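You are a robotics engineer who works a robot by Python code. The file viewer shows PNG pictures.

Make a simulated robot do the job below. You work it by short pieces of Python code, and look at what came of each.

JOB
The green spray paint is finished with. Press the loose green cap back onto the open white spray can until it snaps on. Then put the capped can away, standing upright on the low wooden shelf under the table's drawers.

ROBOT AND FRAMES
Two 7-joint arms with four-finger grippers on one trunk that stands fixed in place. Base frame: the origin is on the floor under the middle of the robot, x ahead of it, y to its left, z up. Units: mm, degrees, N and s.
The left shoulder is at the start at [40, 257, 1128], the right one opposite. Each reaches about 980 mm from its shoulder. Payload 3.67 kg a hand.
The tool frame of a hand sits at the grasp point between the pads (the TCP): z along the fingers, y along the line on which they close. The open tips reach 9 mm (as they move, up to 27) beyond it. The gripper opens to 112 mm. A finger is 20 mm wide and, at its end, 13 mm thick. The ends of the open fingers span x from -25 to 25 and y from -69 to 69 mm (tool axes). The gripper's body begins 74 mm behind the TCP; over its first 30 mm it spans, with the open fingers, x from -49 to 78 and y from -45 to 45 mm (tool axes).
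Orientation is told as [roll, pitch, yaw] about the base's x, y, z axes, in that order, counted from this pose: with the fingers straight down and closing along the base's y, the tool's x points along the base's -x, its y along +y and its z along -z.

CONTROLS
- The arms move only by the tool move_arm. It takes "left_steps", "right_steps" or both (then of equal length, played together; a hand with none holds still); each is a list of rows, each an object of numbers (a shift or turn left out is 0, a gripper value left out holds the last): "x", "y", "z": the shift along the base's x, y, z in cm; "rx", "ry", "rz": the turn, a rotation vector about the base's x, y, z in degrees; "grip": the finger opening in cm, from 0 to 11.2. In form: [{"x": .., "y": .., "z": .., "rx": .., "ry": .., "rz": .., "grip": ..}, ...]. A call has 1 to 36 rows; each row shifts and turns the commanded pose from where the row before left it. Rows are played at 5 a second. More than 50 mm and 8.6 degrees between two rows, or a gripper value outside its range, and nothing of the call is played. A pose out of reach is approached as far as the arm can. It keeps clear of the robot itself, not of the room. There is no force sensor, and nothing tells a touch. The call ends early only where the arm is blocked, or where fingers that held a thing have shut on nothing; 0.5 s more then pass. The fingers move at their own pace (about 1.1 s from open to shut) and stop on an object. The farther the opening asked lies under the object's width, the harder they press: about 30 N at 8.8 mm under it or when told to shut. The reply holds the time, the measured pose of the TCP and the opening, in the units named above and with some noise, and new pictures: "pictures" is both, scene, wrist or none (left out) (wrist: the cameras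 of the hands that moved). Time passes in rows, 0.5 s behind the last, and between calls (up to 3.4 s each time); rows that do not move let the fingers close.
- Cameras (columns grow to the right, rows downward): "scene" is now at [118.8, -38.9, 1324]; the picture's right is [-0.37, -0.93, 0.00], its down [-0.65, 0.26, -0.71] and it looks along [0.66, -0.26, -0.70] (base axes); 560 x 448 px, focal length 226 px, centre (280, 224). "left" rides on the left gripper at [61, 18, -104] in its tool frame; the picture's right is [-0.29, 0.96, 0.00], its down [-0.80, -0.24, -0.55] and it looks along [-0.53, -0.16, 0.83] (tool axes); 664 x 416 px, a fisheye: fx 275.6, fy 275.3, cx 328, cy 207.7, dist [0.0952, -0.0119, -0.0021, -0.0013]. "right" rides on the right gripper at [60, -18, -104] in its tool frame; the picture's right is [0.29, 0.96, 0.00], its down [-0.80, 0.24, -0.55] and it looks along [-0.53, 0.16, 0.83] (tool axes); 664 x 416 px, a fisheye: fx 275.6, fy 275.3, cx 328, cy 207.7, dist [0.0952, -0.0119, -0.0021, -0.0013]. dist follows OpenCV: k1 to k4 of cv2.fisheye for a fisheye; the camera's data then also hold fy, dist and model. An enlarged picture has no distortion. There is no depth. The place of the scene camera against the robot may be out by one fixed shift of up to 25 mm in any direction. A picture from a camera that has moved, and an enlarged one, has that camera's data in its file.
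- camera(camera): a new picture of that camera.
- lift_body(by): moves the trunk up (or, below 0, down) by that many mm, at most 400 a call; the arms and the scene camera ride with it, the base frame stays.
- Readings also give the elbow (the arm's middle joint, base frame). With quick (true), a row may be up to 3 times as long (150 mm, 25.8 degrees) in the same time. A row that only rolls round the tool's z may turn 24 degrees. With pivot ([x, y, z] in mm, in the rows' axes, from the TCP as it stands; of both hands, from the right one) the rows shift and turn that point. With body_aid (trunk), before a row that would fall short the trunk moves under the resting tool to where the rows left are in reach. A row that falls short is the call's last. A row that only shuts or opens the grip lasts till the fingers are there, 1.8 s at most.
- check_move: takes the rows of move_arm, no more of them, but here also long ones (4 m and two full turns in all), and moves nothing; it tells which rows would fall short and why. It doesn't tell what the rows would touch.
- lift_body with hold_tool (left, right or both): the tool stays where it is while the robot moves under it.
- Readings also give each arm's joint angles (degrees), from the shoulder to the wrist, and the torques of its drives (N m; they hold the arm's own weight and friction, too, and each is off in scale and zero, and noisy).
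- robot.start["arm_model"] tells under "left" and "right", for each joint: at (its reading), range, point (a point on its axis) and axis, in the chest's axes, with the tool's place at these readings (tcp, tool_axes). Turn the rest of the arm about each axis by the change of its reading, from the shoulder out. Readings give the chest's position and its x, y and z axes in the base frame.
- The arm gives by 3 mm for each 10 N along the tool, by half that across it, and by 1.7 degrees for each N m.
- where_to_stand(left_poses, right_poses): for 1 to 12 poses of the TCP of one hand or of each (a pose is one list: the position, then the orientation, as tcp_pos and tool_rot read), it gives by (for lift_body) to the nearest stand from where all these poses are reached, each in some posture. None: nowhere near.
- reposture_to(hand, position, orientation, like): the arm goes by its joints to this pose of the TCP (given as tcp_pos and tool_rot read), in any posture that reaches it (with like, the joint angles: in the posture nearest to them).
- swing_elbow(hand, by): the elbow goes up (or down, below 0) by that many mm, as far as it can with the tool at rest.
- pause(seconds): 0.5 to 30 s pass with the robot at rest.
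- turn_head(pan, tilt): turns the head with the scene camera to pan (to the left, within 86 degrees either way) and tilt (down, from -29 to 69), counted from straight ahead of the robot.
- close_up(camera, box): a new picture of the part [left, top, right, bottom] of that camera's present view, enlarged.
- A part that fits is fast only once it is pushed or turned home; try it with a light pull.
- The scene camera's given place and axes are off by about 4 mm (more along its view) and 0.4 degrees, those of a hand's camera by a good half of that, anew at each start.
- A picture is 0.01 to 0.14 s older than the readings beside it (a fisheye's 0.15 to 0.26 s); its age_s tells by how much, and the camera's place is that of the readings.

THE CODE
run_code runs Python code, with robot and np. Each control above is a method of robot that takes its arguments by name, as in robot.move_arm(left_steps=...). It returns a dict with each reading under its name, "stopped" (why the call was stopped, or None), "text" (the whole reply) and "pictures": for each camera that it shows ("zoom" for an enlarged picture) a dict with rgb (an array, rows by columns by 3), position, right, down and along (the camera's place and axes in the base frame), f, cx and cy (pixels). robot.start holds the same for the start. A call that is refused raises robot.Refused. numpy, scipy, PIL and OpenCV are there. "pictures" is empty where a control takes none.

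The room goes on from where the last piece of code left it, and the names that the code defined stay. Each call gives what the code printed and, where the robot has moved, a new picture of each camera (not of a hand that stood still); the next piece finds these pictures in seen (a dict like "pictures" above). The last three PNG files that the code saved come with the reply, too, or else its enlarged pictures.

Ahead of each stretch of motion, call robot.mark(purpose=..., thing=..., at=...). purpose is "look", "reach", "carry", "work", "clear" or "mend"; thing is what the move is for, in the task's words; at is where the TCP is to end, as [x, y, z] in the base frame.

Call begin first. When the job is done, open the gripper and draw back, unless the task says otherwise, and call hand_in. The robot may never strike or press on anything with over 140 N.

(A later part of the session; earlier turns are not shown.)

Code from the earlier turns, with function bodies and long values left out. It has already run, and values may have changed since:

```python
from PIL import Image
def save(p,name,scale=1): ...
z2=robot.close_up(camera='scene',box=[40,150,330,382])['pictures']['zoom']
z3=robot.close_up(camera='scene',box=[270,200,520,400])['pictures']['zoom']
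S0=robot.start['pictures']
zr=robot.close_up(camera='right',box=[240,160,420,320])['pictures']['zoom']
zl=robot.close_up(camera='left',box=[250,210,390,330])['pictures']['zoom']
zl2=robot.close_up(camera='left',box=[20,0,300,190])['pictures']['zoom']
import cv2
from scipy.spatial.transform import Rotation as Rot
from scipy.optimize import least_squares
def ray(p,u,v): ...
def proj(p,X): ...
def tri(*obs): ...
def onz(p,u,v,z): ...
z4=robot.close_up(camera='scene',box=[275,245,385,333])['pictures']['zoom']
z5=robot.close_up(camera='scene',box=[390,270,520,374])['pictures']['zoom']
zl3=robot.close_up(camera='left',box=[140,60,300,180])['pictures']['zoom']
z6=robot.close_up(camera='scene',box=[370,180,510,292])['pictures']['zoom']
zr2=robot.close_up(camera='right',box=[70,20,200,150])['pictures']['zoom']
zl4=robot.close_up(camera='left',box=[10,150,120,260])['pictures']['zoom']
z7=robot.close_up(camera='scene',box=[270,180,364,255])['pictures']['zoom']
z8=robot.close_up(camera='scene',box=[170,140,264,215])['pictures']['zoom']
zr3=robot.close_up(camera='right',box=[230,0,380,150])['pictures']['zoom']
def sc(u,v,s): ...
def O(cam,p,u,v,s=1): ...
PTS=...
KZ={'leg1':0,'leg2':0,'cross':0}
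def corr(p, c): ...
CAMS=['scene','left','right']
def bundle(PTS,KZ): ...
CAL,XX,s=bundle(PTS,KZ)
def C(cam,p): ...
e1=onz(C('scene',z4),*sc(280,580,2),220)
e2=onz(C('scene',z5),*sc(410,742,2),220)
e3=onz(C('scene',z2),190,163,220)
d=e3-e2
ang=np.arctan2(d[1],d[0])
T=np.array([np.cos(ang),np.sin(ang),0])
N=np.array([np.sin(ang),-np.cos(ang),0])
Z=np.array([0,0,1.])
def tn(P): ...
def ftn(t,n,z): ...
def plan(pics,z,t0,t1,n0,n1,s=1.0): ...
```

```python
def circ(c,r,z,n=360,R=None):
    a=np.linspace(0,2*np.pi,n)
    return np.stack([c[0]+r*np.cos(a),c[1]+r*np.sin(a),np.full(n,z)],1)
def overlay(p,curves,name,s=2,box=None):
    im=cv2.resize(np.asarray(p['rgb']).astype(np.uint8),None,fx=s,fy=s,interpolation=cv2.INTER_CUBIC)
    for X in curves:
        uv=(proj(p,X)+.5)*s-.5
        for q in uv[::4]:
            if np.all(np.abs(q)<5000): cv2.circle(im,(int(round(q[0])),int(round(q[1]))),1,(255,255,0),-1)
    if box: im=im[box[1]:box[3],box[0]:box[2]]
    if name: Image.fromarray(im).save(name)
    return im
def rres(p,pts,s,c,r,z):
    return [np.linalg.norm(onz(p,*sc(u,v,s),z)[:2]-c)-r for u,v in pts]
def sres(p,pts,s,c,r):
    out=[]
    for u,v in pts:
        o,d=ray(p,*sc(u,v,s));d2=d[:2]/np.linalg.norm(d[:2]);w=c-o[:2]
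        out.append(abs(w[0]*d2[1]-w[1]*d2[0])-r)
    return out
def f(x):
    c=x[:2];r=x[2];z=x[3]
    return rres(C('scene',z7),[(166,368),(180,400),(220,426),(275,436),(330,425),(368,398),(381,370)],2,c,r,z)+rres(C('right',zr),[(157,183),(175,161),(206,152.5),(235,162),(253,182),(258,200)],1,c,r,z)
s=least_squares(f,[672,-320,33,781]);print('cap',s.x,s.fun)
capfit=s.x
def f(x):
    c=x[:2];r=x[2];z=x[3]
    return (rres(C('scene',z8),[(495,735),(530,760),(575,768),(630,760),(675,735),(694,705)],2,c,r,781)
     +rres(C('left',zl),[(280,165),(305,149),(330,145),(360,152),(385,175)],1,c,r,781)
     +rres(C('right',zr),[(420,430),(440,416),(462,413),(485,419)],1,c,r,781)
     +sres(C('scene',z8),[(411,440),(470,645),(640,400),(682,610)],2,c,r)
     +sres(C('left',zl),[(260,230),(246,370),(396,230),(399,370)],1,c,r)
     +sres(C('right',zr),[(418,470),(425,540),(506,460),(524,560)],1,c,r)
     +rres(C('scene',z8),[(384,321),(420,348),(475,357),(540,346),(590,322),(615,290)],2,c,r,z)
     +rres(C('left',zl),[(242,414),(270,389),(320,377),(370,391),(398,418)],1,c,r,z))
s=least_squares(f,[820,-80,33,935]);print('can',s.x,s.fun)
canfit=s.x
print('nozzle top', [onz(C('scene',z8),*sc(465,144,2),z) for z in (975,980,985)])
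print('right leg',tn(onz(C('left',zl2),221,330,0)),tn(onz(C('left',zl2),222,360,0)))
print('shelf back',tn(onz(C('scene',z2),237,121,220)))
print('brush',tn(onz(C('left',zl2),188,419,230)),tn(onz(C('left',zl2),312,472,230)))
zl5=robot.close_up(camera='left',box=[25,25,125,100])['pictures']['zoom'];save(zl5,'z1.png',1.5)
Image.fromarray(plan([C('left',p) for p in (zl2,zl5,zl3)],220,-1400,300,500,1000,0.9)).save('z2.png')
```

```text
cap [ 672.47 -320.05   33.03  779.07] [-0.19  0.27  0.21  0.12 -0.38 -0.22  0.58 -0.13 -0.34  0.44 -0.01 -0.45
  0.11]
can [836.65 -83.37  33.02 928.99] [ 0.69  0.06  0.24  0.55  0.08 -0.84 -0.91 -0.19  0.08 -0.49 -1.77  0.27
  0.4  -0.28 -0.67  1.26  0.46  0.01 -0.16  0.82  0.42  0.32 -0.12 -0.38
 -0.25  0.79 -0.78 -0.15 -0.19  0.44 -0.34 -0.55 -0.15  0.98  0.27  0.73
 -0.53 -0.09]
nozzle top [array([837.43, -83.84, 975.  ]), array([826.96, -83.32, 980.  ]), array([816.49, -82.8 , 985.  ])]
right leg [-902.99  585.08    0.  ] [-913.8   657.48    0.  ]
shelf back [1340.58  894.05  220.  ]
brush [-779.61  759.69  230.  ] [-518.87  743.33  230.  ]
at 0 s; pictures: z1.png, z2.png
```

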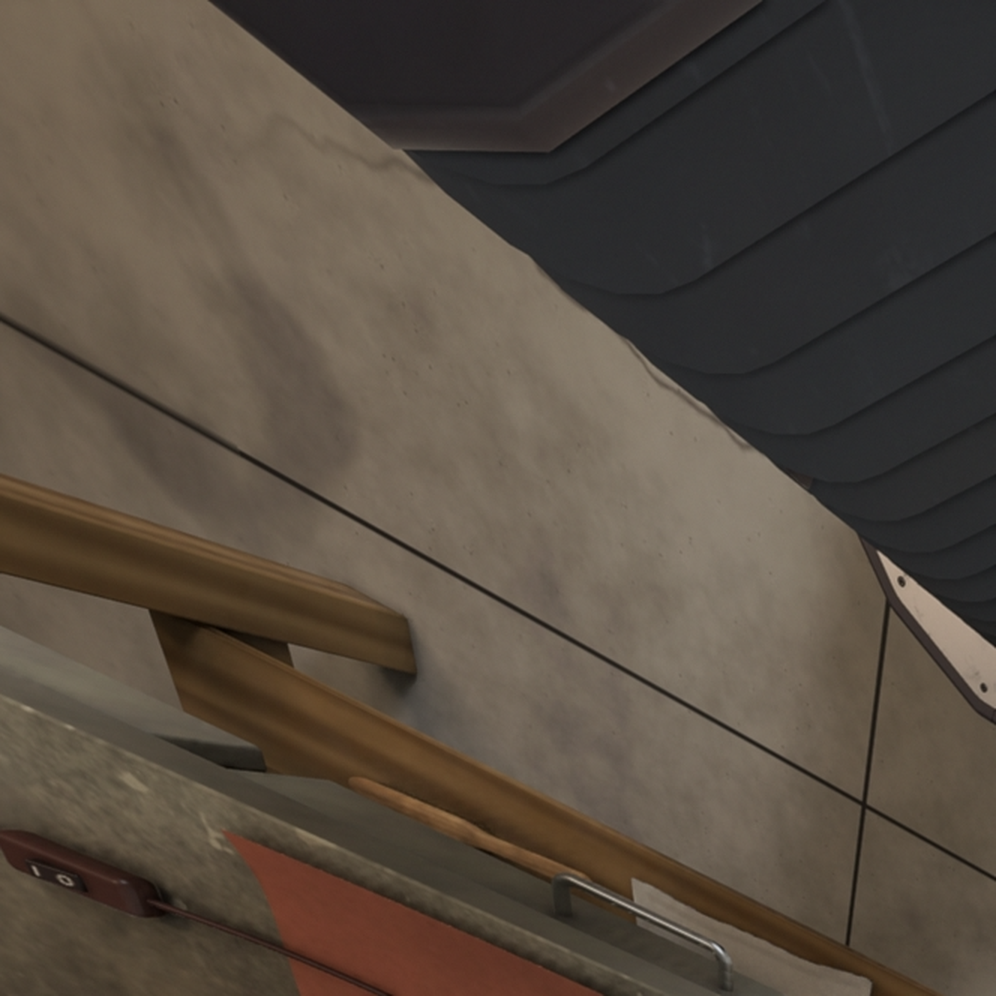

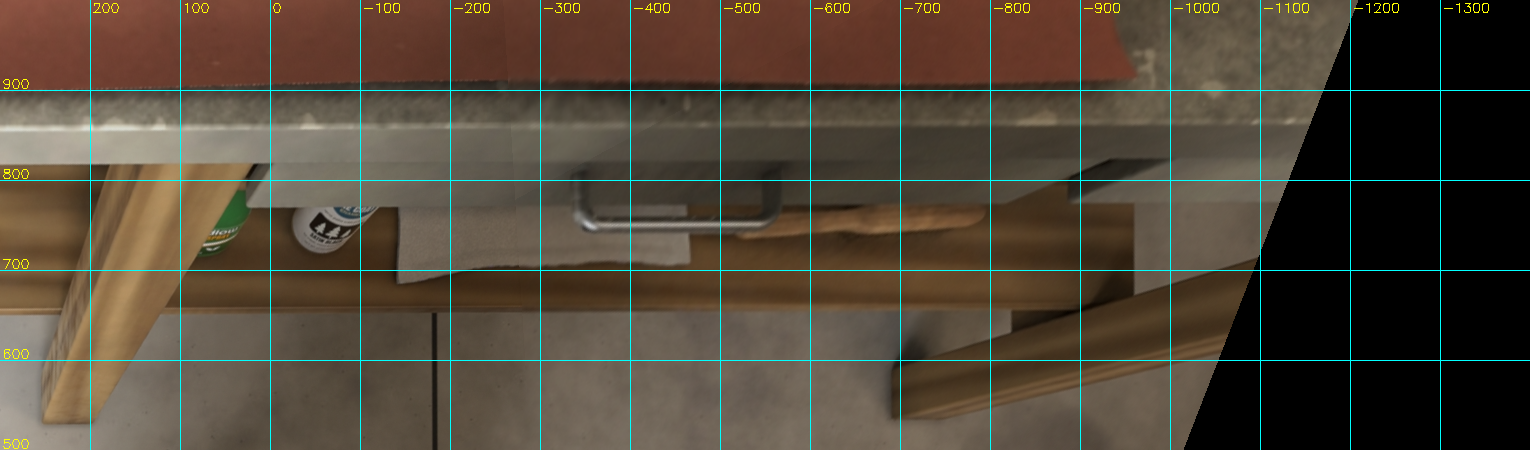

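```python
AM=robot.start['arm_model']['right']
R0=np.diag([-1.,1,-1])
def Rrpy(rpy): return Rot.from_euler('xyz',rpy,degrees=True).as_matrix()@R0
def rpyR(R): return Rot.from_matrix(R@R0.T).as_euler('xyz',degrees=True)
def fk(q,chest=None,axes=None):
    chest=np.array(robot.start['chest position'] if chest is None else chest,float)
    A=np.array(robot.start['chest axes'] if axes is None else axes).T
    Rm=np.eye(3);tm=np.zeros(3);pts=[]
    for i in range(7):
        p=np.array(AM['point'][i]);a=np.array(AM['axis'][i]);a=a/np.linalg.norm(a)
        pts.append(Rm@p+tm)
        Ri=Rot.from_rotvec(a*np.radians(q[i]-AM['at'][i])).as_matrix()
        tm=tm+Rm@(p-Ri@p);Rm=Rm@Ri
    pts.append(Rm@np.array(AM['tcp'])+tm)
    return np.array(pts)@A.T+chest, A@Rm@np.array(AM['tool_axes']).T
P,R=fk(AM['at']);print(P, np.linalg.norm(P[3]-P[1]),np.linalg.norm(P[5]-P[3]),np.linalg.norm(P[7]-P[5]))
def rows_from(poses,start,grips=None):
    rows=[];p0,Rp=start
    for i,(p,R) in enumerate(poses):
        d=(p-p0)/10;rv=Rot.from_matrix(R@Rp.T).as_rotvec(degrees=True)
        r=dict(x=float(d[0]),y=float(d[1]),z=float(d[2]),rx=float(rv[0]),ry=float(rv[1]),rz=float(rv[2]))
        if grips and i in grips: r['grip']=grips[i]
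        rows.append(r);p0,Rp=p,R
    return rows
CMD=(np.array(robot.start['right_tcp_pos']),Rrpy(robot.start['right_tool_rot']))
poses=[(np.array([625,-320,880.]),Rrpy([0,-45,0])),(np.array([672,-320,820.]),Rrpy([0,-45,0])),(np.array([720,-250,1000.]),Rrpy([0,-45,5])),(np.array([837,-83,1030.]),Rrpy([0,-45,15])),(np.array([837,-83,960.]),Rrpy([0,-45,15])),(np.array([837,-83,890.]),Rrpy([0,-60,15]))]
r=robot.check_move(right_steps=rows_from(poses,CMD));print(r)
for (t,n) in [(10,698),(-580,700),(-520,820)]:
  for th in (50,65):
    p=ftn(t,n,330);yaw=np.degrees(np.arctan2(p[1]+257,p[0]-40))
    print(t,n,p,th,yaw,robot.where_to_stand(right_poses=[list(map(float,p))+[0,-th,float(yaw)]])['text'])
```

```text
[[  40.84 -181.59 1127.45]
 [  40.86 -257.09 1127.45]
 [  42.58 -348.46 1179.94]
 [  74.06 -552.92 1316.97]
 [ 182.82 -493.65 1362.22]
 [ 387.49 -322.57 1413.83]
 [ 387.68 -322.6  1358.83]
 [ 388.23 -322.7  1192.32]] 352.88814191056525 400.8511166723068 221.5079839726454
{'stopped': None, 'text': 'right hand would fall short: row 4, 5, 6 (row 4: joint 1, 2 at its end (1 is at the shoulder); short by 78.0 mm and 4.0 degrees; another posture of the arm reaches the last pose; with body_aid the robot looks for a place from which the rows are in reach)', 'right hand would fall short': 'row 4, 5, 6 (row 4: joint 1, 2 at its end (1 is at the shoulder); short by 78.0 mm and 4.0 degrees; another posture of the arm reaches the last pose; with body_aid the robot looks for a place from which the rows are in reach)', 'pictures': {}}
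10 698 [ 496.95 -490.25  330.  ] 50 -27.041884894493982 by: -200.0
10 698 [ 496.95 -490.25  330.  ] 65 -27.041884894493982 by: -200.0
-580 700 [  78.03 -905.71  330.  ] 50 -86.64505149187453 by: -200.0
-580 700 [  78.03 -905.71  330.  ] 65 -86.64505149187453 by: -200.0
-520 820 [ 204.98 -949.1   330.  ] 50 -76.59183770730152 by: -200.0
-520 820 [ 204.98 -949.1   330.  ] 65 -76.59183770730152 by: None
at 0 s; pictures: scene
```

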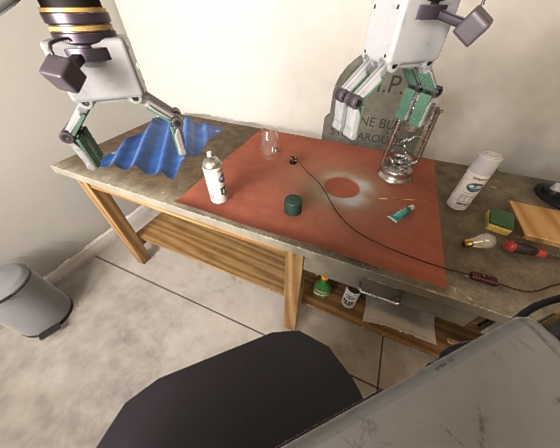

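```python
LO,HI=np.array(AM['range']).T
def swivel(P):
    S,E,W=P[1],P[3],P[5];u=(W-S)/np.linalg.norm(W-S)
    dn=-Z-u*(-Z@u);dn/=np.linalg.norm(dn);out=np.cross(dn,u)  # out: to the right when facing along u
    e=E-S
    return np.degrees(np.arctan2(e@out,e@dn))
def ik(p,R,sw,q0,chest=None):
    def res(q):
        P,Rr=fk(q,chest)
        return np.r_[P[7]-p,Rot.from_matrix(Rr@R.T).as_rotvec(degrees=True)*3,(swivel(P)-sw)*1.0]
    s=least_squares(res,np.clip(q0,LO+.1,HI-.1),bounds=(LO,HI),max_nfev=60)
    return s.x,np.sqrt(2*s.cost)
np.set_printoptions(precision=1,suppress=True,linewidth=160)
rng=np.random.default_rng(0)
def allik(p,R,sw,chest=None,n=14):
    out=[]
    for k in range(n):
        q,c=ik(p,R,sw,rng.uniform(LO,HI),chest)
        if c<1 and not any(np.abs(q-o).max()<3 for o in out): out.append(q)
    return out
for sw in (20,50,80):
    for q in allik(np.array([590,-320,915.]),Rrpy([0,-45,0]),sw): print(sw,q,fk(q)[0][3])
```

```text
20 [  11.    20.6    2.   125.9 -161.9   90.6 -169.6] [ 135.1 -381.9  811.1]
20 [ 11.   20.6   2.  125.9  18.1 -90.6  10.3] [ 135.1 -381.9  811.1]
50 [ 13.4  48.5 -10.3 125.9  32.9 -79.7  33. ] [ 126.7 -516.5  904.2]
50 [  13.4   48.5  -10.3  125.9 -147.1   79.7 -147. ] [ 126.7 -516.5  904.2]
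80 [ 40.8  73.9 -46.  125.9  43.  -64.1  53.7] [ 136.2 -588.2 1051.3]
80 [  40.8   73.9  -46.   125.9 -137.    64.1 -126.3] [ 136.2 -588.2 1051.3]
at 0 s; pictures: none, as the robot has not moved
```

```python
def boxd(P,lo,hi):
    return np.linalg.norm(np.maximum(np.maximum(np.array(lo)-P,P-np.array(hi)),0),axis=-1)
BOX=[([-1100,543,738],[1450,1250,781]),([-1100,572,625],[165,1150,740]),([-200,538,658],[-35,580,680]),([163,583,0],[235,657,740])]
def clear(P):
    seg=lambda a,b:np.array([tn(a+(b-a)*s) for s in np.linspace(0,1,25)])
    return [int(min(boxd(seg(P[i],P[j]),*b).min() for b in BOX)) for i,j in ((1,3),(3,5),(5,7))]
ch0=np.array(robot.start['chest position'])
qA=np.array([13.4,48.5,-10.3,125.9,-147.1,79.7,-147.])
for name,p,rpy,dz in [('cap',[672,-320,820],[0,-45,0],0),('cap',[672,-320,820],[0,-45,15],0),('hover',[837,-83,1030],[0,-45,15],0),('seat',[837,-83,965],[0,-45,15],0),('body',[837,-83,880],[0,-55,15],0),
    ('front',ftn(-500,440,950),[0,-55,-95],0),('front',ftn(-500,440,650),[0,-55,-95],-100),('low',ftn(-500,480,390),[0,-55,-90],-240),
    ('A',ftn(10,698,325),[0,-55,-40],-240),('B',ftn(-580,700,325),[0,-55,-75],-240),('C',ftn(-510,820,325),[0,-55,-70],-240),('C+',ftn(-510,820,365),[0,-55,-70],-240)]:
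    for sw in (15,35,55):
        ch=ch0+[0,0,dz]
        q,c=ik(np.array(p,float),Rrpy(rpy),sw,qA,ch);P,_=fk(q,ch)
        print(name,sw,q,round(c,1),'elbow tn',tn(P[3]),clear(P))
```

```text
cap 15 [  14.1   18.7   -2.7  106.5 -164.    74.1 -172. ] 5.5 elbow tn [-149.   369.8  811.9] [175, 128, 39]
cap 35 [  16.    31.4  -12.2  106.6 -158.7   70.5 -160. ] 0.0 elbow tn [-194.5  417.8  844.2] [140, 126, 38]
cap 55 [  23.4   47.3  -27.7  106.6 -151.2   64.1 -145.3] 0.0 elbow tn [-236.   476.3  909.7] [144, 144, 39]
cap 15 [  15.5   33.2  -10.2  105.5 -148.    67.7 -172. ] 25.9 elbow tn [-204.7  422.8  849.7] [138, 124, 39]
cap 35 [  16.7   38.6  -13.5  104.8 -142.7   64.5 -172. ] 9.5 elbow tn [-222.3  441.1  868.7] [134, 128, 39]
cap 55 [  20.9   48.5  -22.7  104.2 -136.2   58.  -167. ] 0.0 elbow tn [-248.6  473.6  911.8] [148, 147, 39]
hover 15 [  61.     0.5  -21.    67.6 -163.8   80.  -172. ] 4.5 elbow tn [ 84.2 431.7 983.5] [231, 231, 248]
hover 35 [  65.7    9.1  -34.6   67.4 -150.9   76.6 -165. ] 0.0 elbow tn [  57.3  469.8 1007.4] [237, 237, 248]
hover 55 [  74.    17.6  -52.8   67.4 -136.2   70.5 -156.3] 0.0 elbow tn [  29.9  504.9 1051.5] [273, 273, 248]
seat 15 [  55.3    1.6  -22.4   68.3 -164.    74.7 -172. ] 4.5 elbow tn [ 68.4 424.8 951.7] [207, 207, 184]
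seat 35 [  59.9    9.9  -35.6   68.2 -152.7   71.6 -164.6] 0.0 elbow tn [ 44.2 463.  975. ] [209, 209, 184]
seat 55 [  68.5   18.3  -53.9   68.2 -139.    65.7 -155.2] 0.0 elbow tn [  20.1  500.9 1019.9] [242, 242, 183]
body 15 [  44.     5.2  -24.6   72.  -164.    56.2 -172. ] 7.7 elbow tn [ 24.4 411.  895.1] [174, 170, 99]
body 35 [  48.4   12.5  -36.9   72.3 -160.1   54.  -161. ] 0.0 elbow tn [  5.7 446.7 916.1] [165, 165, 98]
body 55 [  57.8   21.2  -55.3   72.3 -151.3   49.5 -148.2] 0.0 elbow tn [-12.8 491.6 963. ] [189, 189, 99]
front 15 [ -66.   147.   -65.3  144.  -164.    68.9   50.7] 161.4 elbow tn [-117.5  548.2 1228.6] [427, 267, 150]
front 35 [  75.3  147.  -107.4  144.  -156.2  106.6  -67.5] 130.1 elbow tn [-497.   176.2 1188.6] [479, 247, 150]
front 55 [  67.8  147.  -106.6  144.  -155.6  101.1  -61.9] 119.5 elbow tn [-489.6  183.7 1224. ] [479, 244, 146]
front 15 [  81.7  147.  -130.9  133.6 -164.    80.9  -63.5] 120.8 elbow tn [-500.5  165.2 1047.2] [412, 120, 96]
front 35 [  78.4  147.  -130.2  134.1 -164.    77.7  -61.7] 104.7 elbow tn [-499.4  166.6 1063.5] [412, 128, 100]
front 55 [  75.   147.  -129.5  134.6 -164.    74.2  -59.9] 89.3 elbow tn [-497.6  168.7 1080.3] [412, 135, 104]
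low 15 [  98.2  147.  -140.9  116.  -164.    64.3  -78. ] 119.4 elbow tn [-495.1  165.8  822.2] [347, 130, 130]
low 35 [  96.2  147.  -140.6  116.4 -164.    61.8  -77.2] 104.5 elbow tn [-496.6  164.5  831.8] [347, 135, 135]
low 55 [  94.3  147.  -140.4  116.7 -164.    59.1  -76.4] 90.9 elbow tn [-497.8  163.3  841.5] [347, 140, 140]
A 15 [ -17.7    2.9   22.8   96.3 -164.    26.3 -172. ] 54.0 elbow tn [-228.2  178.8  544.6] [339, 176, 170]
A 35 [ -18.4    4.7   21.7   96.2 -164.    25.9 -172. ] 57.0 elbow tn [-237.9  183.3  546.6] [338, 176, 171]
A 55 [  26.    64.4  -66.3   96.3 -164.    61.4  -80.6] 70.5 elbow tn [-300.8  491.7  732.9] [51, 17, 114]
B 15 [ -19.    11.4   70.1   73.3 -164.    23.4 -172. ] 16.4 elbow tn [-291.7  212.6  563.7] [327, 171, 174]
B 35 [ -22.    12.5   67.6   72.9 -161.    22.1 -172. ] 0.1 elbow tn [-306.9  206.2  570.8] [332, 172, 175]
B 55 [ -32.2   17.7   57.4   72.5 -164.    19.3 -152.7] 5.7 elbow tn [-358.1  194.8  602. ] [336, 169, 173]
C 15 [ -10.1   23.2   60.4   59.8 -164.    21.6 -172. ] 12.9 elbow tn [-294.2  301.7  577.6] [262, 135, 171]
C 35 [ -13.7   25.3   56.    59.6 -164.    20.6 -166.4] 5.9 elbow tn [-312.8  297.5  585.6] [269, 132, 171]
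C 55 [ -22.3   31.9   45.    59.3 -164.    19.2 -148.5] 10.9 elbow tn [-357.5  296.6  613.9] [272, 120, 167]
C+ 15 [ -11.8   21.7   62.3   68.1 -164.    27.9 -172. ] 12.5 elbow tn [-296.6  288.4  575.1] [273, 110, 131]
C+ 35 [ -16.5   24.2   57.6   68.  -164.    26.8 -165.1] 6.1 elbow tn [-320.6  282.5  586. ] [283, 107, 131]
C+ 55 [ -26.6   31.5   47.4   67.8 -164.    25.1 -146.5] 9.5 elbow tn [-371.9  280.6  620.7] [283, 95, 127]
at 0 s; pictures: none, as the robot has not moved
```

```python
qB=np.array([13.4,48.5,-10.3,125.9,32.9,-79.7,33.])
for name,p,rpy,dz in [('cap',[672,-320,820],[0,-45,10],0),('hover',[837,-83,1030],[0,-45,10],0),('body',[837,-83,880],[0,-55,15],0),
    ('front',ftn(200,430,950),[0,-55,0],0),('front',ftn(200,430,700),[0,-55,0],0),('front',ftn(100,440,500),[0,-55,-10],-200),('low',ftn(0,520,390),[0,-55,-25],-240),('low',ftn(-400,560,390),[0,-55,-70],-240),
    ('A',ftn(10,698,325),[0,-55,-40],-240),('B',ftn(-580,700,325),[0,-55,-75],-240),('C',ftn(-510,820,325),[0,-55,-70],-240),('C+',ftn(-510,820,365),[0,-55,-70],-240)]:
    for sw in (0,25,50):
        ch=ch0+[0,0,dz]
        q,c=ik(np.array(p,float),Rrpy(rpy),sw,qB,ch);P,_=fk(q,ch)
        print(name,sw,q,round(c,1),'elbow',P[3],tn(P[3]),clear(P))
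q0=np.array(robot.start['right_joint angles'])
Rg=Rrpy([0,-45,5]);pre=np.array([672.5,-320,820])-Rg[:,2]*125
q1,c=ik(pre,Rg,45,qB);print(pre,q1,c)
a=fk(q0)[0][7]
for s in np.linspace(0,1,11):
    P,R=fk(q0+(q1-q0)*s);u=(pre-a)/np.linalg.norm(pre-a);w=P[7]-a
    print(round(s,1),P[7],'wrist',P[5],'elbow',P[3],round(np.linalg.norm(w-u*(w@u))))
```

```text
cap 0 [ 15.5   2.9  10.3 105.3  14.8 -78.4 -18. ] 0.0 elbow [ 165.1 -280.6  798. ] [-79.3 315.8 798. ] [227, 132, 39]
cap 25 [ 14.2  23.8  -3.2 105.3  26.9 -71.7   0. ] 0.0 elbow [ 151.  -397.1  822.8] [-171.1  388.8  822.8] [159, 122, 38]
cap 50 [ 19.2  44.3 -19.8 105.3  36.8 -61.8  17.2] 0.0 elbow [ 154.6 -494.6  892.5] [-236.9  460.8  892.5] [138, 137, 39]
hover 0 [ 58.5 -11.   -6.7  67.4  -2.1 -81.6   2.4] 0.0 elbow [ 351.  -186.1  974.8] [119.5 378.9 974.8] [253, 253, 248]
hover 25 [ 62.7   3.  -26.7  67.4  17.3 -79.8  15.4] 0.0 elbow [ 366.5 -260.8  991.7] [ 78.1 443.  991.7] [233, 233, 249]
hover 50 [ 71.7  14.6 -48.5  67.4  36.  -74.   27.2] 0.0 elbow [ 376.2 -322.2 1039. ] [  41.9  493.5 1039. ] [262, 262, 248]
body 0 [ 40.   -7.5  -8.8  72.3   3.3 -58.   -3.7] 0.0 elbow [ 288.8 -206.3  881.5] [ 60.9 349.6 881.5] [217, 186, 98]
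body 25 [ 45.    7.3 -28.5  72.3  15.3 -55.7  12.5] 0.0 elbow [ 308.6 -286.1  899.4] [ 19.1 420.4 899.4] [170, 168, 99]
body 50 [ 55.1  19.3 -50.5  72.3  26.6 -50.8  28.6] 0.0 elbow [ 331.3 -349.6  949.7] [ -9.3 481.6 949.7] [179, 179, 98]
front 0 [   2.    -1.   -26.1  144.   -26.2 -101.7   13.5] 40.6 elbow [  82.1 -236.9  777.6] [-107.8  226.4  777.6] [316, 306, 195]
front 25 [  14.2   20.7  -32.3  144.    -9.  -108.5   35.5] 40.5 elbow [ 149.2 -365.   809.4] [-149.8  364.7  809.4] [180, 180, 195]
front 50 [  32.1   40.1  -45.5  144.    10.  -108.3   59. ] 40.5 elbow [ 210.6 -465.6  898.9] [-176.7  479.5  898.9] [133, 133, 195]
front 0 [-30.4  11.7 -19.1 128.9 -25.3 -46.6  31.3] 0.0 elbow [-107.8 -318.1  813.3] [-300.1  151.   813.3] [391, 244, 119]
front 25 [-19.5  33.1 -31.6 128.9 -27.3 -56.2  55.6] 0.0 elbow [ -34.4 -434.9  832.1] [-329.7  285.7  832.1] [262, 244, 119]
front 50 [  2.2  50.6 -54.6 128.9 -24.6 -65.6  77.4] 0.0 elbow [  68.8 -511.9  885. ] [-310.2  413.   885. ] [166, 166, 119]
front 0 [-45.4  11.4 -11.  136.1 -32.1 -42.2  40.4] 0.0 elbow [-183.  -320.3  662.1] [-355.1   99.8  662.1] [362, 249, 156]
front 25 [-38.4  34.7 -20.2 136.1 -35.9 -54.5  64.6] 0.0 elbow [-118.6 -448.   677.2] [-398.9  235.9  677.2] [311, 249, 156]
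front 50 [-21.5  56.  -38.7 136.1 -33.6 -67.1  85. ] 0.0 elbow [ -14.  -537.   719.6] [-386.8  372.8  719.6] [171, 171, 156]
low 0 [-44.1  -9.1   9.3 125.2 -21.6 -27.7  26.3] 0.0 elbow [-178.3 -206.8  615.5] [-272.1   22.2  615.5] [347, 234, 174]
low 25 [-46.   14.1   0.1 125.2 -36.4 -38.2  60.1] 0.0 elbow [-181.8 -342.8  627.4] [-370.1  116.7  627.4] [347, 234, 174]
low 50 [-43.8  37.3 -10.1 125.2 -39.3 -51.2  83.5] 0.0 elbow [-131.9 -465.5  661. ] [-420.6  239.1  661. ] [310, 234, 174]
low 0 [-22.2 -23.   67.8 116.8  10.2 -35.1   2. ] 25.2 elbow [ -74.7 -147.3  572.6] [-156.6   52.5  572.6] [347, 188, 180]
low 25 [-28.3 -23.   63.2 117.2   8.7 -30.3   8.3] 3.8 elbow [-104.9 -146.4  585.8] [-177.5   30.6  585.8] [347, 204, 191]
low 50 [-45.2 -12.4  48.6 117.2  -8.6 -29.6  42.9] 0.0 elbow [-191.1 -205.   626.6] [-280.    12.   626.6] [347, 207, 193]
A 0 [-13.2  -4.8  19.6  96.1 -31.  -32.7  38.5] 0.0 elbow [  -9.4 -238.6  538.7] [-174.2  163.4  538.7] [342, 181, 156]
A 25 [-17.2  14.4   4.4  96.1 -32.6 -42.   63. ] 0.0 elbow [ -28.9 -346.8  553.4] [-264.   226.7  553.4] [317, 181, 156]
A 50 [-15.8  33.9 -11.8  96.1 -28.9 -51.1  83.6] 0.0 elbow [  -9.2 -447.7  594.7] [-320.8  312.5  594.7] [259, 173, 156]
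B 0 [ -0.2   8.4  91.2  72.9  27.  -30.2 -33.2] 0.0 elbow [  39.1 -340.5  544.6] [-211.1  270.   544.6] [283, 173, 175]
B 25 [-15.9  10.4  74.2  72.9  23.1 -24.1  -5.5] 0.0 elbow [ -43.9 -351.2  558.1] [-277.7  219.4  558.1] [322, 173, 175]
B 50 [-30.6  16.8  58.2  72.9  10.5 -19.9  30.4] 0.0 elbow [-111.9 -384.8  596.1] [-349.7  195.6  596.1] [336, 171, 175]
C 0 [  3.9  17.9  77.4  60.1  16.  -24.5 -19.2] 0.0 elbow [  70.1 -395.   564. ] [-227.3  330.7  564. ] [228, 136, 172]
C 25 [ -9.2  22.6  60.7  60.1  11.2 -21.7  10. ] 0.0 elbow [   6.3 -418.3  575.5] [-289.1  302.4  575.5] [260, 135, 172]
C 50 [-21.   30.7  44.7  60.1   2.6 -20.2  42.8] 0.0 elbow [ -41.7 -455.9  607.8] [-349.6  295.5  607.8] [274, 125, 172]
C+ 0 [  3.5  16.1  77.5  68.4  12.9 -30.8 -15.7] 0.0 elbow [  68.  -385.1  559.7] [-221.8  322.1  559.7] [236, 113, 132]
C+ 25 [-11.2  21.3  62.1  68.4  11.2 -28.   10.6] 0.0 elbow [  -5.6 -411.3  573.4] [-292.6  289.   573.4] [272, 111, 132]
C+ 50 [-24.6  29.9  47.7  68.4   6.7 -25.9  39.4] 0.0 elbow [ -61.2 -452.7  612.1] [-361.3  279.6  612.1] [285, 101, 132]
[ 584.4 -327.7  908.4] [  8.4  44.3  -3.4 125.9  35.4 -78.6  22.6] 4.042864220521169e-12
0.0 [ 388.3 -322.5 1192.5] wrist [ 387.6 -322.5 1414. ] elbow [  74.1 -552.8 1317.2] 0
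0.1 [ 417.5 -271.6 1184.8] wrist [ 393.6 -364.2 1384.5] elbow [  71.2 -576.  1275.5] 55
0.2 [ 449.3 -234.  1209.1] wrist [ 399.  -397.8 1349.4] elbow [  69.6 -593.2 1231. ] 107
0.3 [ 485.9 -225.7 1250. ] wrist [ 404.1 -422.5 1310.2] elbow [  69.6 -604.1 1184.5] 149
0.4 [ 527.2 -251.1 1285.2] wrist [ 409.  -437.7 1268.6] elbow [  71.1 -608.5 1137. ] 182
0.5 [ 570.4 -301.7 1293.8] wrist [ 413.8 -443.2 1226.5] elbow [  74.3 -606.3 1089.4] 208
0.6 [ 609.8 -358.9 1262.8] wrist [ 418.3 -439.1 1185.6] elbow [  79.  -597.5 1042.6] 225
0.7 [ 637.8 -401.1 1192.6] wrist [ 422.4 -426.  1147.5] elbow [  85.1 -582.2  997.6] 219
0.8 [ 646.4 -411.5 1096.1] wrist [ 425.7 -404.5 1113.9] elbow [  92.4 -560.8  955.3] 179
0.9 [ 629.3 -384.5  994.2] wrist [ 427.9 -375.9 1086. ] elbow [ 100.6 -533.6  916.5] 103
1.0 [ 584.4 -327.7  908.4] wrist [ 428.4 -341.3 1065. ] elbow [ 109.6 -501.2  882. ] 0
at 0 s; pictures: none, as the robot has not moved
```

```python
Rg=Rrpy([0,-45,8]);pre=np.array([670,-320,820.])-Rg[:,2]*110
q1,c=ik(pre,Rg,45,qB);print(pre,q1,c)
robot.mark(purpose='reach',thing='loose green cap',at=[670,-320,820])
try:
    r=robot.reposture_to(hand='right',position=[float(v) for v in pre],orientation=[0,-45,8],like=[float(v) for v in q1])
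    print(r['text'])
except robot.Refused as e: print('refused',e)
```

```text
[ 593.  -330.8  897.8] [  8.   44.2  -3.  123.4  37.8 -75.8  18.3] 2.4496957840074586e-13
t: 7.6
left_tcp_pos: [507.5, 38.8, 1155.9]
left_tool_rot: [0.1, 0.1, 0.0]
left_opening: 112.0
left_joint angles: [101.0, 24.2, -68.4, 92.2, 102.1, -115.3, 72.7]
left_joint torques: [25.4, -0.12, 8.02, -0.21, -0.01, 0.12, -0.01]
left_elbow: [363.2, 373.3, 1205.6]
right_tcp_pos: [593.6, -331.7, 899.1]
right_tool_rot: [0.3, -45.0, 8.1]
right_opening: 112.0
right_joint angles: [10.7, 60.5, -11.6, 124.2, 44.2, -66.3, 29.9]
right_joint torques: [11.48, 10.97, 8.81, 5.02, -0.8, 0.57, 0.08]
right_elbow: [106.0, -557.6, 960.7]
trunk travel left (down, up): [-248.0, 266.0]
chest position: [5.5, -2.0, 1126.5]
chest axes: [[1.0, 0.0, -0.0042], [0.0, 1.0, 0.0013], [0.0042, -0.0013, 1.0]]
head pan, tilt: [-21.7, 44.2]
at 8 s; pictures: scene, right
```

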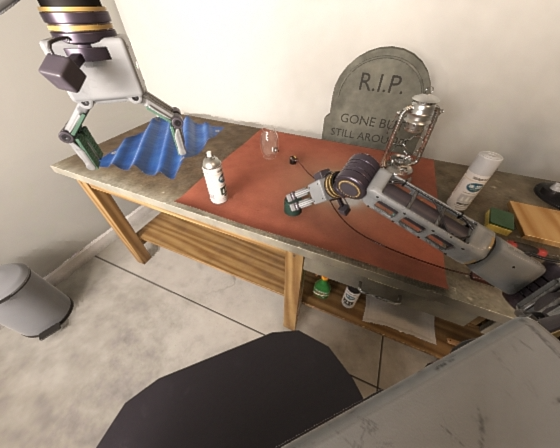

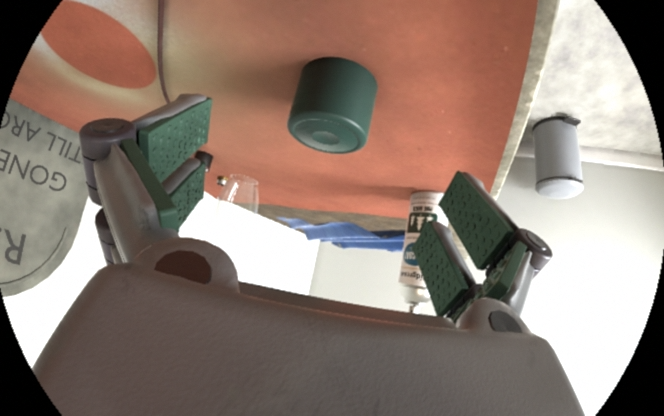

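```python
LAST=r
a=robot.close_up(camera='right',box=[265,35,400,170]);zc=a['pictures']['zoom'];print(a['text'])
zc2=robot.close_up(camera='right',box=[350,180,490,320])['pictures']['zoom']
overlay(C('right',zc),[circ(capfit,33,780),circ(capfit,33,828),circ(capfit,26,833)],'z1.png',1.5)
overlay(C('right',zc2),[circ(canfit,33,781),circ(canfit,33,929),circ(canfit,7,975)],'z2.png',1.5)
```

```text
4.22 times; it has an f, cx and cy of its own
at 8 s; pictures: z1.png, z2.png
```

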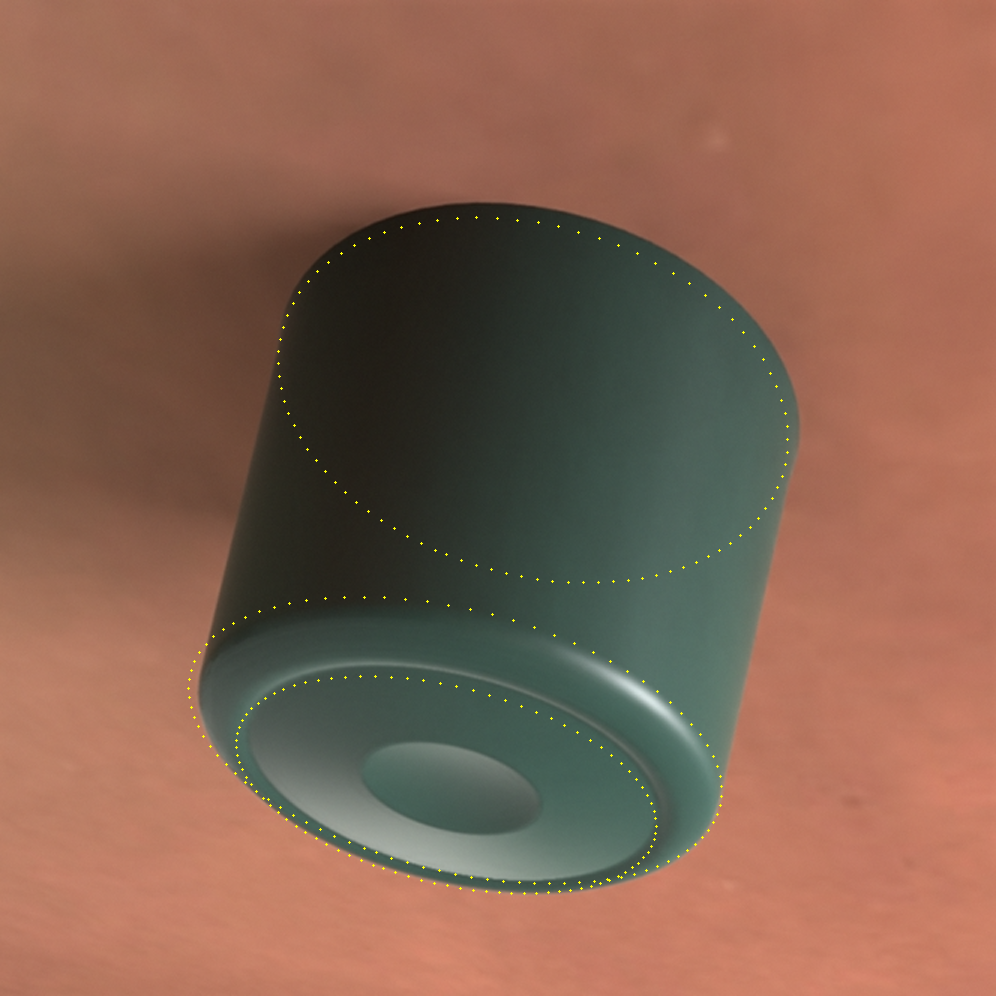

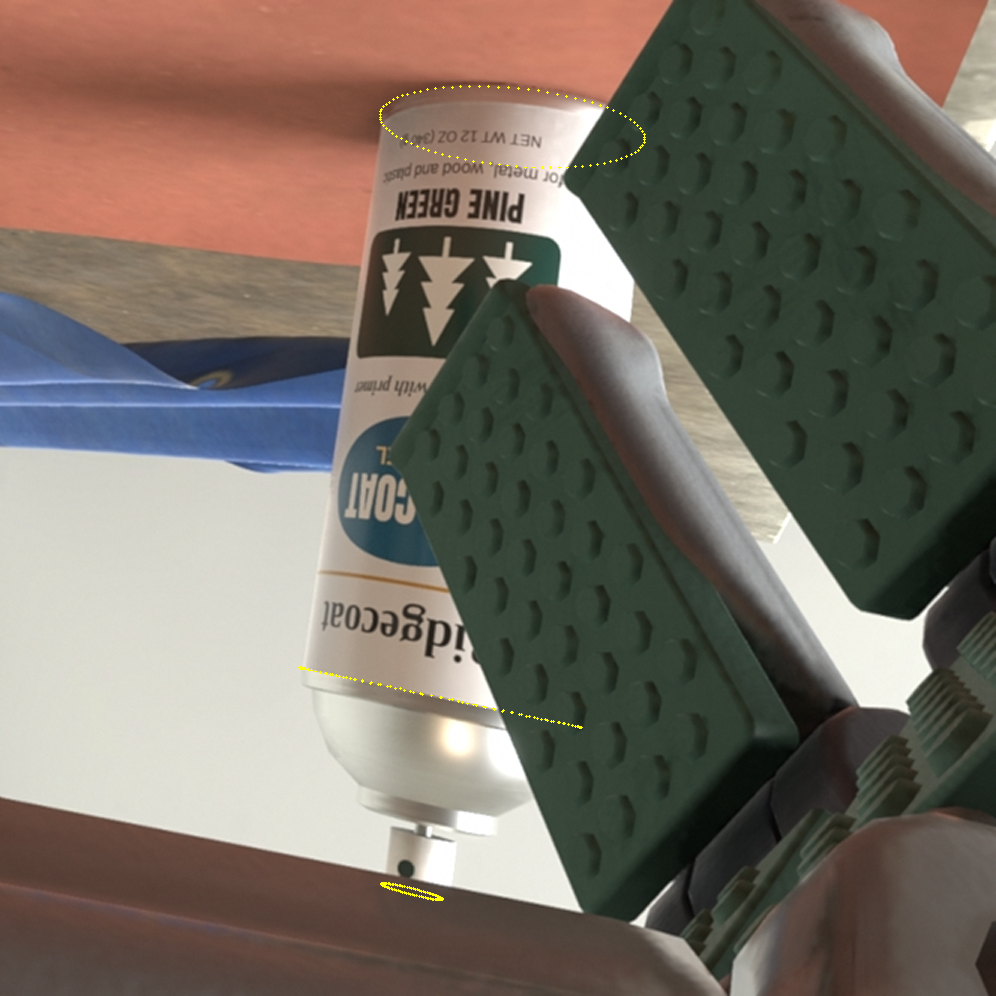

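```python
def f(x):
    c=x[:2];r=x[2]
    return rres(C('right',zc),[(281,325),(300,275),(350,232),(420,208),(490,202),(570,210),(650,240),(730,292),(785,365),(799,420)],1.5,c,r,780.5)
s=least_squares(f,[672,-320,33]);print(s.x,s.fun)
print(tri((C('right',zc),*sc(451,787,1.5)),(C('right',zr),197,245),(C('scene',z7),*sc(281,227,2))))
tp=np.array(LAST['right_tcp_pos']);Rt=Rrpy(LAST['right_tool_rot'])
print('cam in tool',Rt.T@(zc['position']-tp))
for u,v in [(563,183),(865,612),(388,452),(497,281),(585,915),(752,742)]:
    o,d=ray(C('right',zc2),*sc(u,v,1.5));o=Rt.T@(o-tp);d=Rt.T@d
    print((u,v),o+d*(56-o[1])/d[1])
```

```text
[ 669.8 -320.2   33.4] [-0.2  0.2  0.1 -0.1 -0.2  0.1 -0.1  0.1  0.  -0. ]
(array([ 671.8, -320.2,  832.4]), [0.6, 0.3, 0.4])
cam in tool [  61.9  -17.9 -104.1]
(563, 183) [ 7.  56.   8.5]
(865, 612) [  8.7  56.  -38.3]
(388, 452) [-23.5  56.    9.2]
(497, 281) [-3.5 56.   9. ]
(585, 915) [-21.5  56.  -37.9]
(752, 742) [ -2.6  56.  -38.5]
at 8 s; pictures: none, as the robot has not moved
```

```python
from scipy.spatial.transform import Slerp
from scipy.interpolate import PchipInterpolator
CMD=(pre.copy(),Rg.copy())
def line(a,b,n,ease=True):
    sl=Slerp([0,1],Rot.from_matrix([a[1],b[1]]));out=[]
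    for i in range(1,n+1):
        s=i/n
        if ease: s=0.5-0.5*np.cos(np.pi*s)
        s=min(s,1.0)
        out.append((a[0]+(b[0]-a[0])*s,sl(s).as_matrix()))
    return out
def show(r):
    print('stopped',r['stopped'],'t',r['t'])
    for k in r:
        if k.startswith('right') or k in('chest position','trunk travel left (down, up)'): print(' ',k,r[k])
    print('  cmd',CMD[0],rpyR(CMD[1]))
def go(poses,grips=None,**kw):
    global CMD,LAST
    r=robot.move_arm(right_steps=rows_from(poses,CMD,grips),**kw)
    CMD=poses[-1];LAST=r;show(r);return r
G=(np.array([667.5,-320.6,820.]),Rg)
poses=line(CMD,G,8)
print(robot.check_move(right_steps=rows_from([G,(np.array([680,-300,950.]),Rg),(np.array([833,-84,1035.]),Rg),(np.array([833,-84,950.]),Rg)],CMD))['text'])
robot.mark(purpose='reach',thing='loose green cap',at=[667.5,-320.6,820])
r=go(poses+[G,G],{2:9.0,9:5.5})
```

```text
every row is in reach
stopped None t 10.3
  right_tcp_pos [666.3, -320.9, 819.9]
  right_tool_rot [0.5, -44.8, 8.0]
  right_opening 65.6
  right_joint angles [20.1, 48.5, -23.2, 107.3, 36.7, -60.7, 23.4]
  right_joint torques [14.23, 8.82, 8.82, 7.65, -0.71, 0.68, 0.12]
  right_elbow [150.6, -514.7, 911.1]
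  right joints allow a turn about the tool's z of [170.0, -220.0]
  trunk travel left (down, up) [-248.0, 266.0]
  chest position [6.2, -0.6, 1127.4]
  cmd [ 667.5 -320.6  820. ] [  0. -45.   8.]
at 10 s; pictures: scene, right
```

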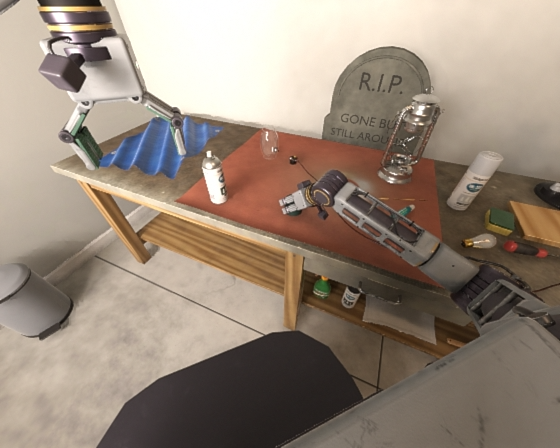

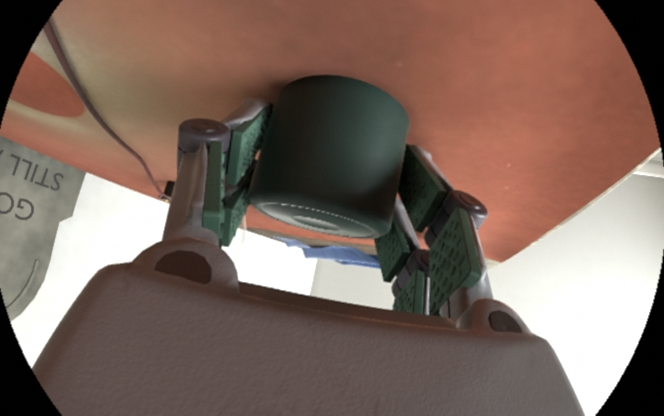

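```python
zg=robot.close_up(camera='right',box=[230,55,430,255])['pictures']['zoom']
def bez(P,Ra,Rb,n,ease=True):
    from math import comb
    P=np.array(P,float);k=len(P)-1
    ss=np.linspace(0,1,400)
    B=sum(comb(k,i)*(ss**i*(1-ss)**(k-i))[:,None]*P[i] for i in range(k+1))
    L=np.r_[0,np.cumsum(np.linalg.norm(np.diff(B,axis=0),axis=1))];L/=L[-1]
    sl=Slerp([0,1],Rot.from_matrix([Ra,Rb]));out=[]
    w=np.minimum(1,np.minimum(np.arange(1,n+1),np.arange(n,0,-1))/3.) if ease else np.ones(n)
    for s in np.minimum(np.cumsum(w)/w.sum(),1):
        out.append((np.array([np.interp(s,L,B[:,j]) for j in range(3)]),sl(s).as_matrix()))
    return out
H=np.array([832.5,-83.6,1027.])
poses=bez([CMD[0],CMD[0]+[0,0,150],H+[-110,-150,35],H],Rg,Rg,14)
for p,_ in poses: print(p,round(np.linalg.norm(p[:2]-canfit[:2])))
robot.mark(purpose='carry',thing='loose green cap',at=[float(v) for v in H])
r=go(poses)
zh=robot.close_up(camera='right',box=[230,0,460,230])['pictures']['zoom']
zs=robot.close_up(camera='scene',box=[155,110,275,206])['pictures']['zoom']
save(zh,'z1.png',1.5);save(zs,'z2.png',2)
```

```text
[ 667.6 -320.4  831.6] 291
[ 668.6 -318.9  854.8] 289
[ 672.  -313.6  889.1] 283
[ 678.2 -304.1  922. ] 272
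[ 687.5 -290.   952.5] 255
[ 699.9 -271.4  979.2] 233
[ 715.2 -248.9 1000.9] 205
[ 732.7 -223.4 1017. ] 174
[ 751.7 -196.2 1027.5] 141
[ 771.5 -168.  1033.1] 107
[ 791.8 -139.7 1034.4] 72
[ 812.2 -111.5 1032.2] 37
[ 825.7  -92.8 1029. ] 14
[ 832.5  -83.6 1027. ] 4
stopped None t 14.3
  right_tcp_pos [834.6, -83.3, 1024.2]
  right_tool_rot [0.2, -45.1, 8.1]
  right_opening 65.6
  right_joint angles [66.8, 11.1, -40.1, 70.0, 27.5, -77.9, 25.6]
  right_joint torques [23.81, -0.45, 6.16, 8.28, -0.87, 0.64, 0.13]
  right_elbow [371.0, -303.3, 1012.2]
  right joints allow a turn about the tool's z of [170.0, -220.0]
  trunk travel left (down, up) [-248.0, 266.0]
  chest position [6.4, 0.7, 1128.3]
  cmd [ 832.5  -83.6 1027. ] [  0. -45.   8.]
at 14 s; pictures: scene, right, z1.png, z2.png
```

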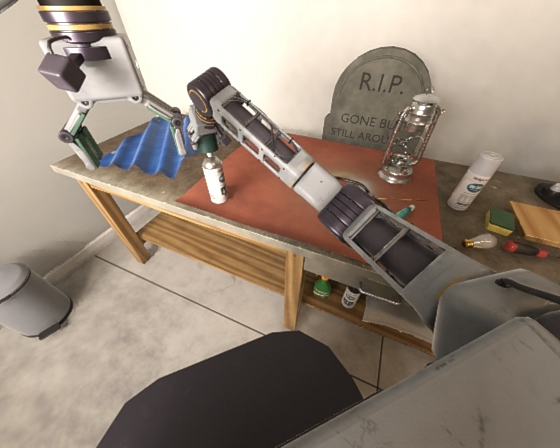

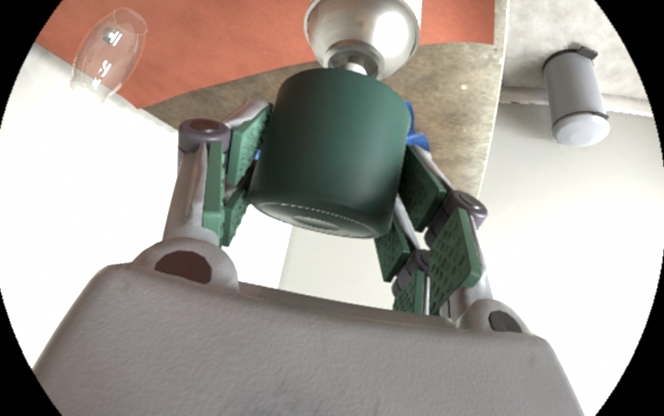

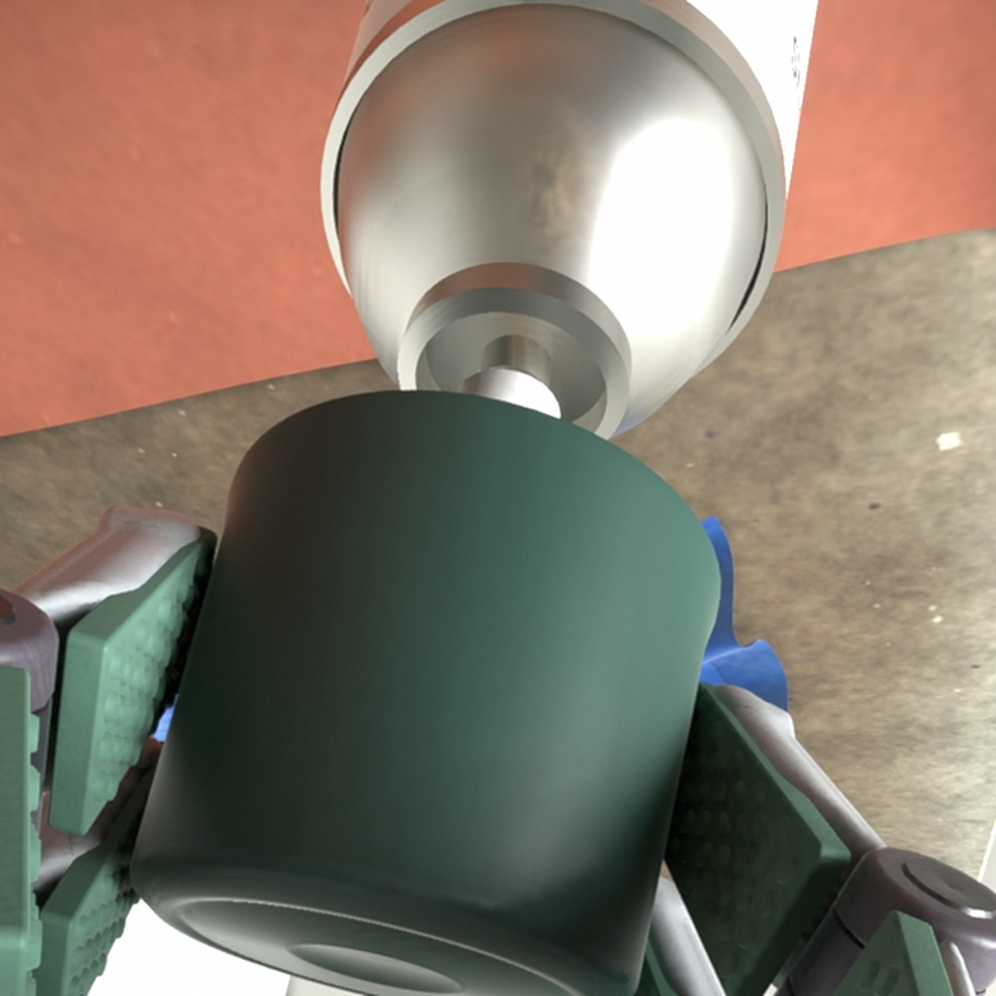

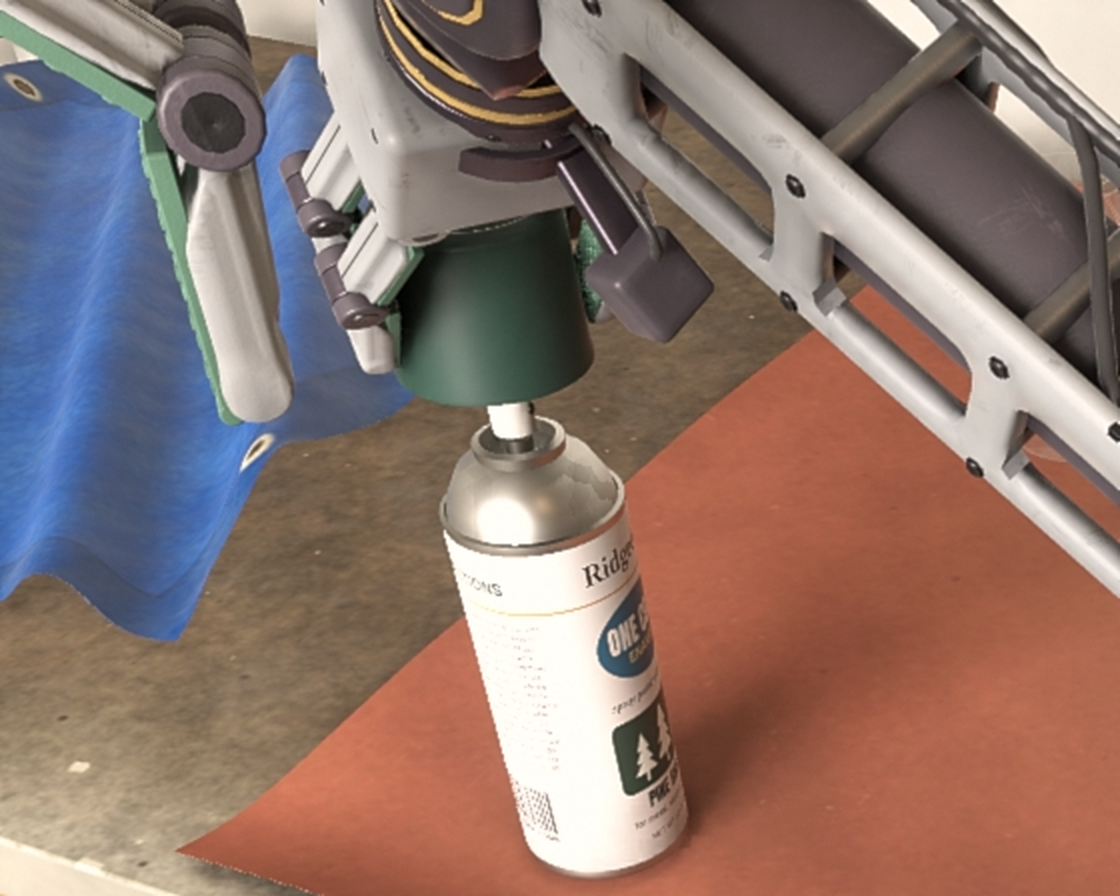

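```python
zh2=robot.close_up(camera='right',box=[230,55,430,255])['pictures']['zoom']
print(zh['position'],zh2['position'],zg['position'])
def gam(p,g=0.55,s=1.5):
    im=np.asarray(p['rgb']).astype(np.float32)/255
    return cv2.resize((im**g*255).astype(np.uint8),None,fx=s,fy=s,interpolation=cv2.INTER_CUBIC)
Image.fromarray(gam(zg)).save('z1.png');Image.fromarray(gam(zh2,.7)).save('z2.png')
```

```text
[ 721.1 -118.5 1056. ] [ 721.1 -118.5 1056. ] [ 554.5 -355.4  850.5]
at 14 s; pictures: z1.png, z2.png
```

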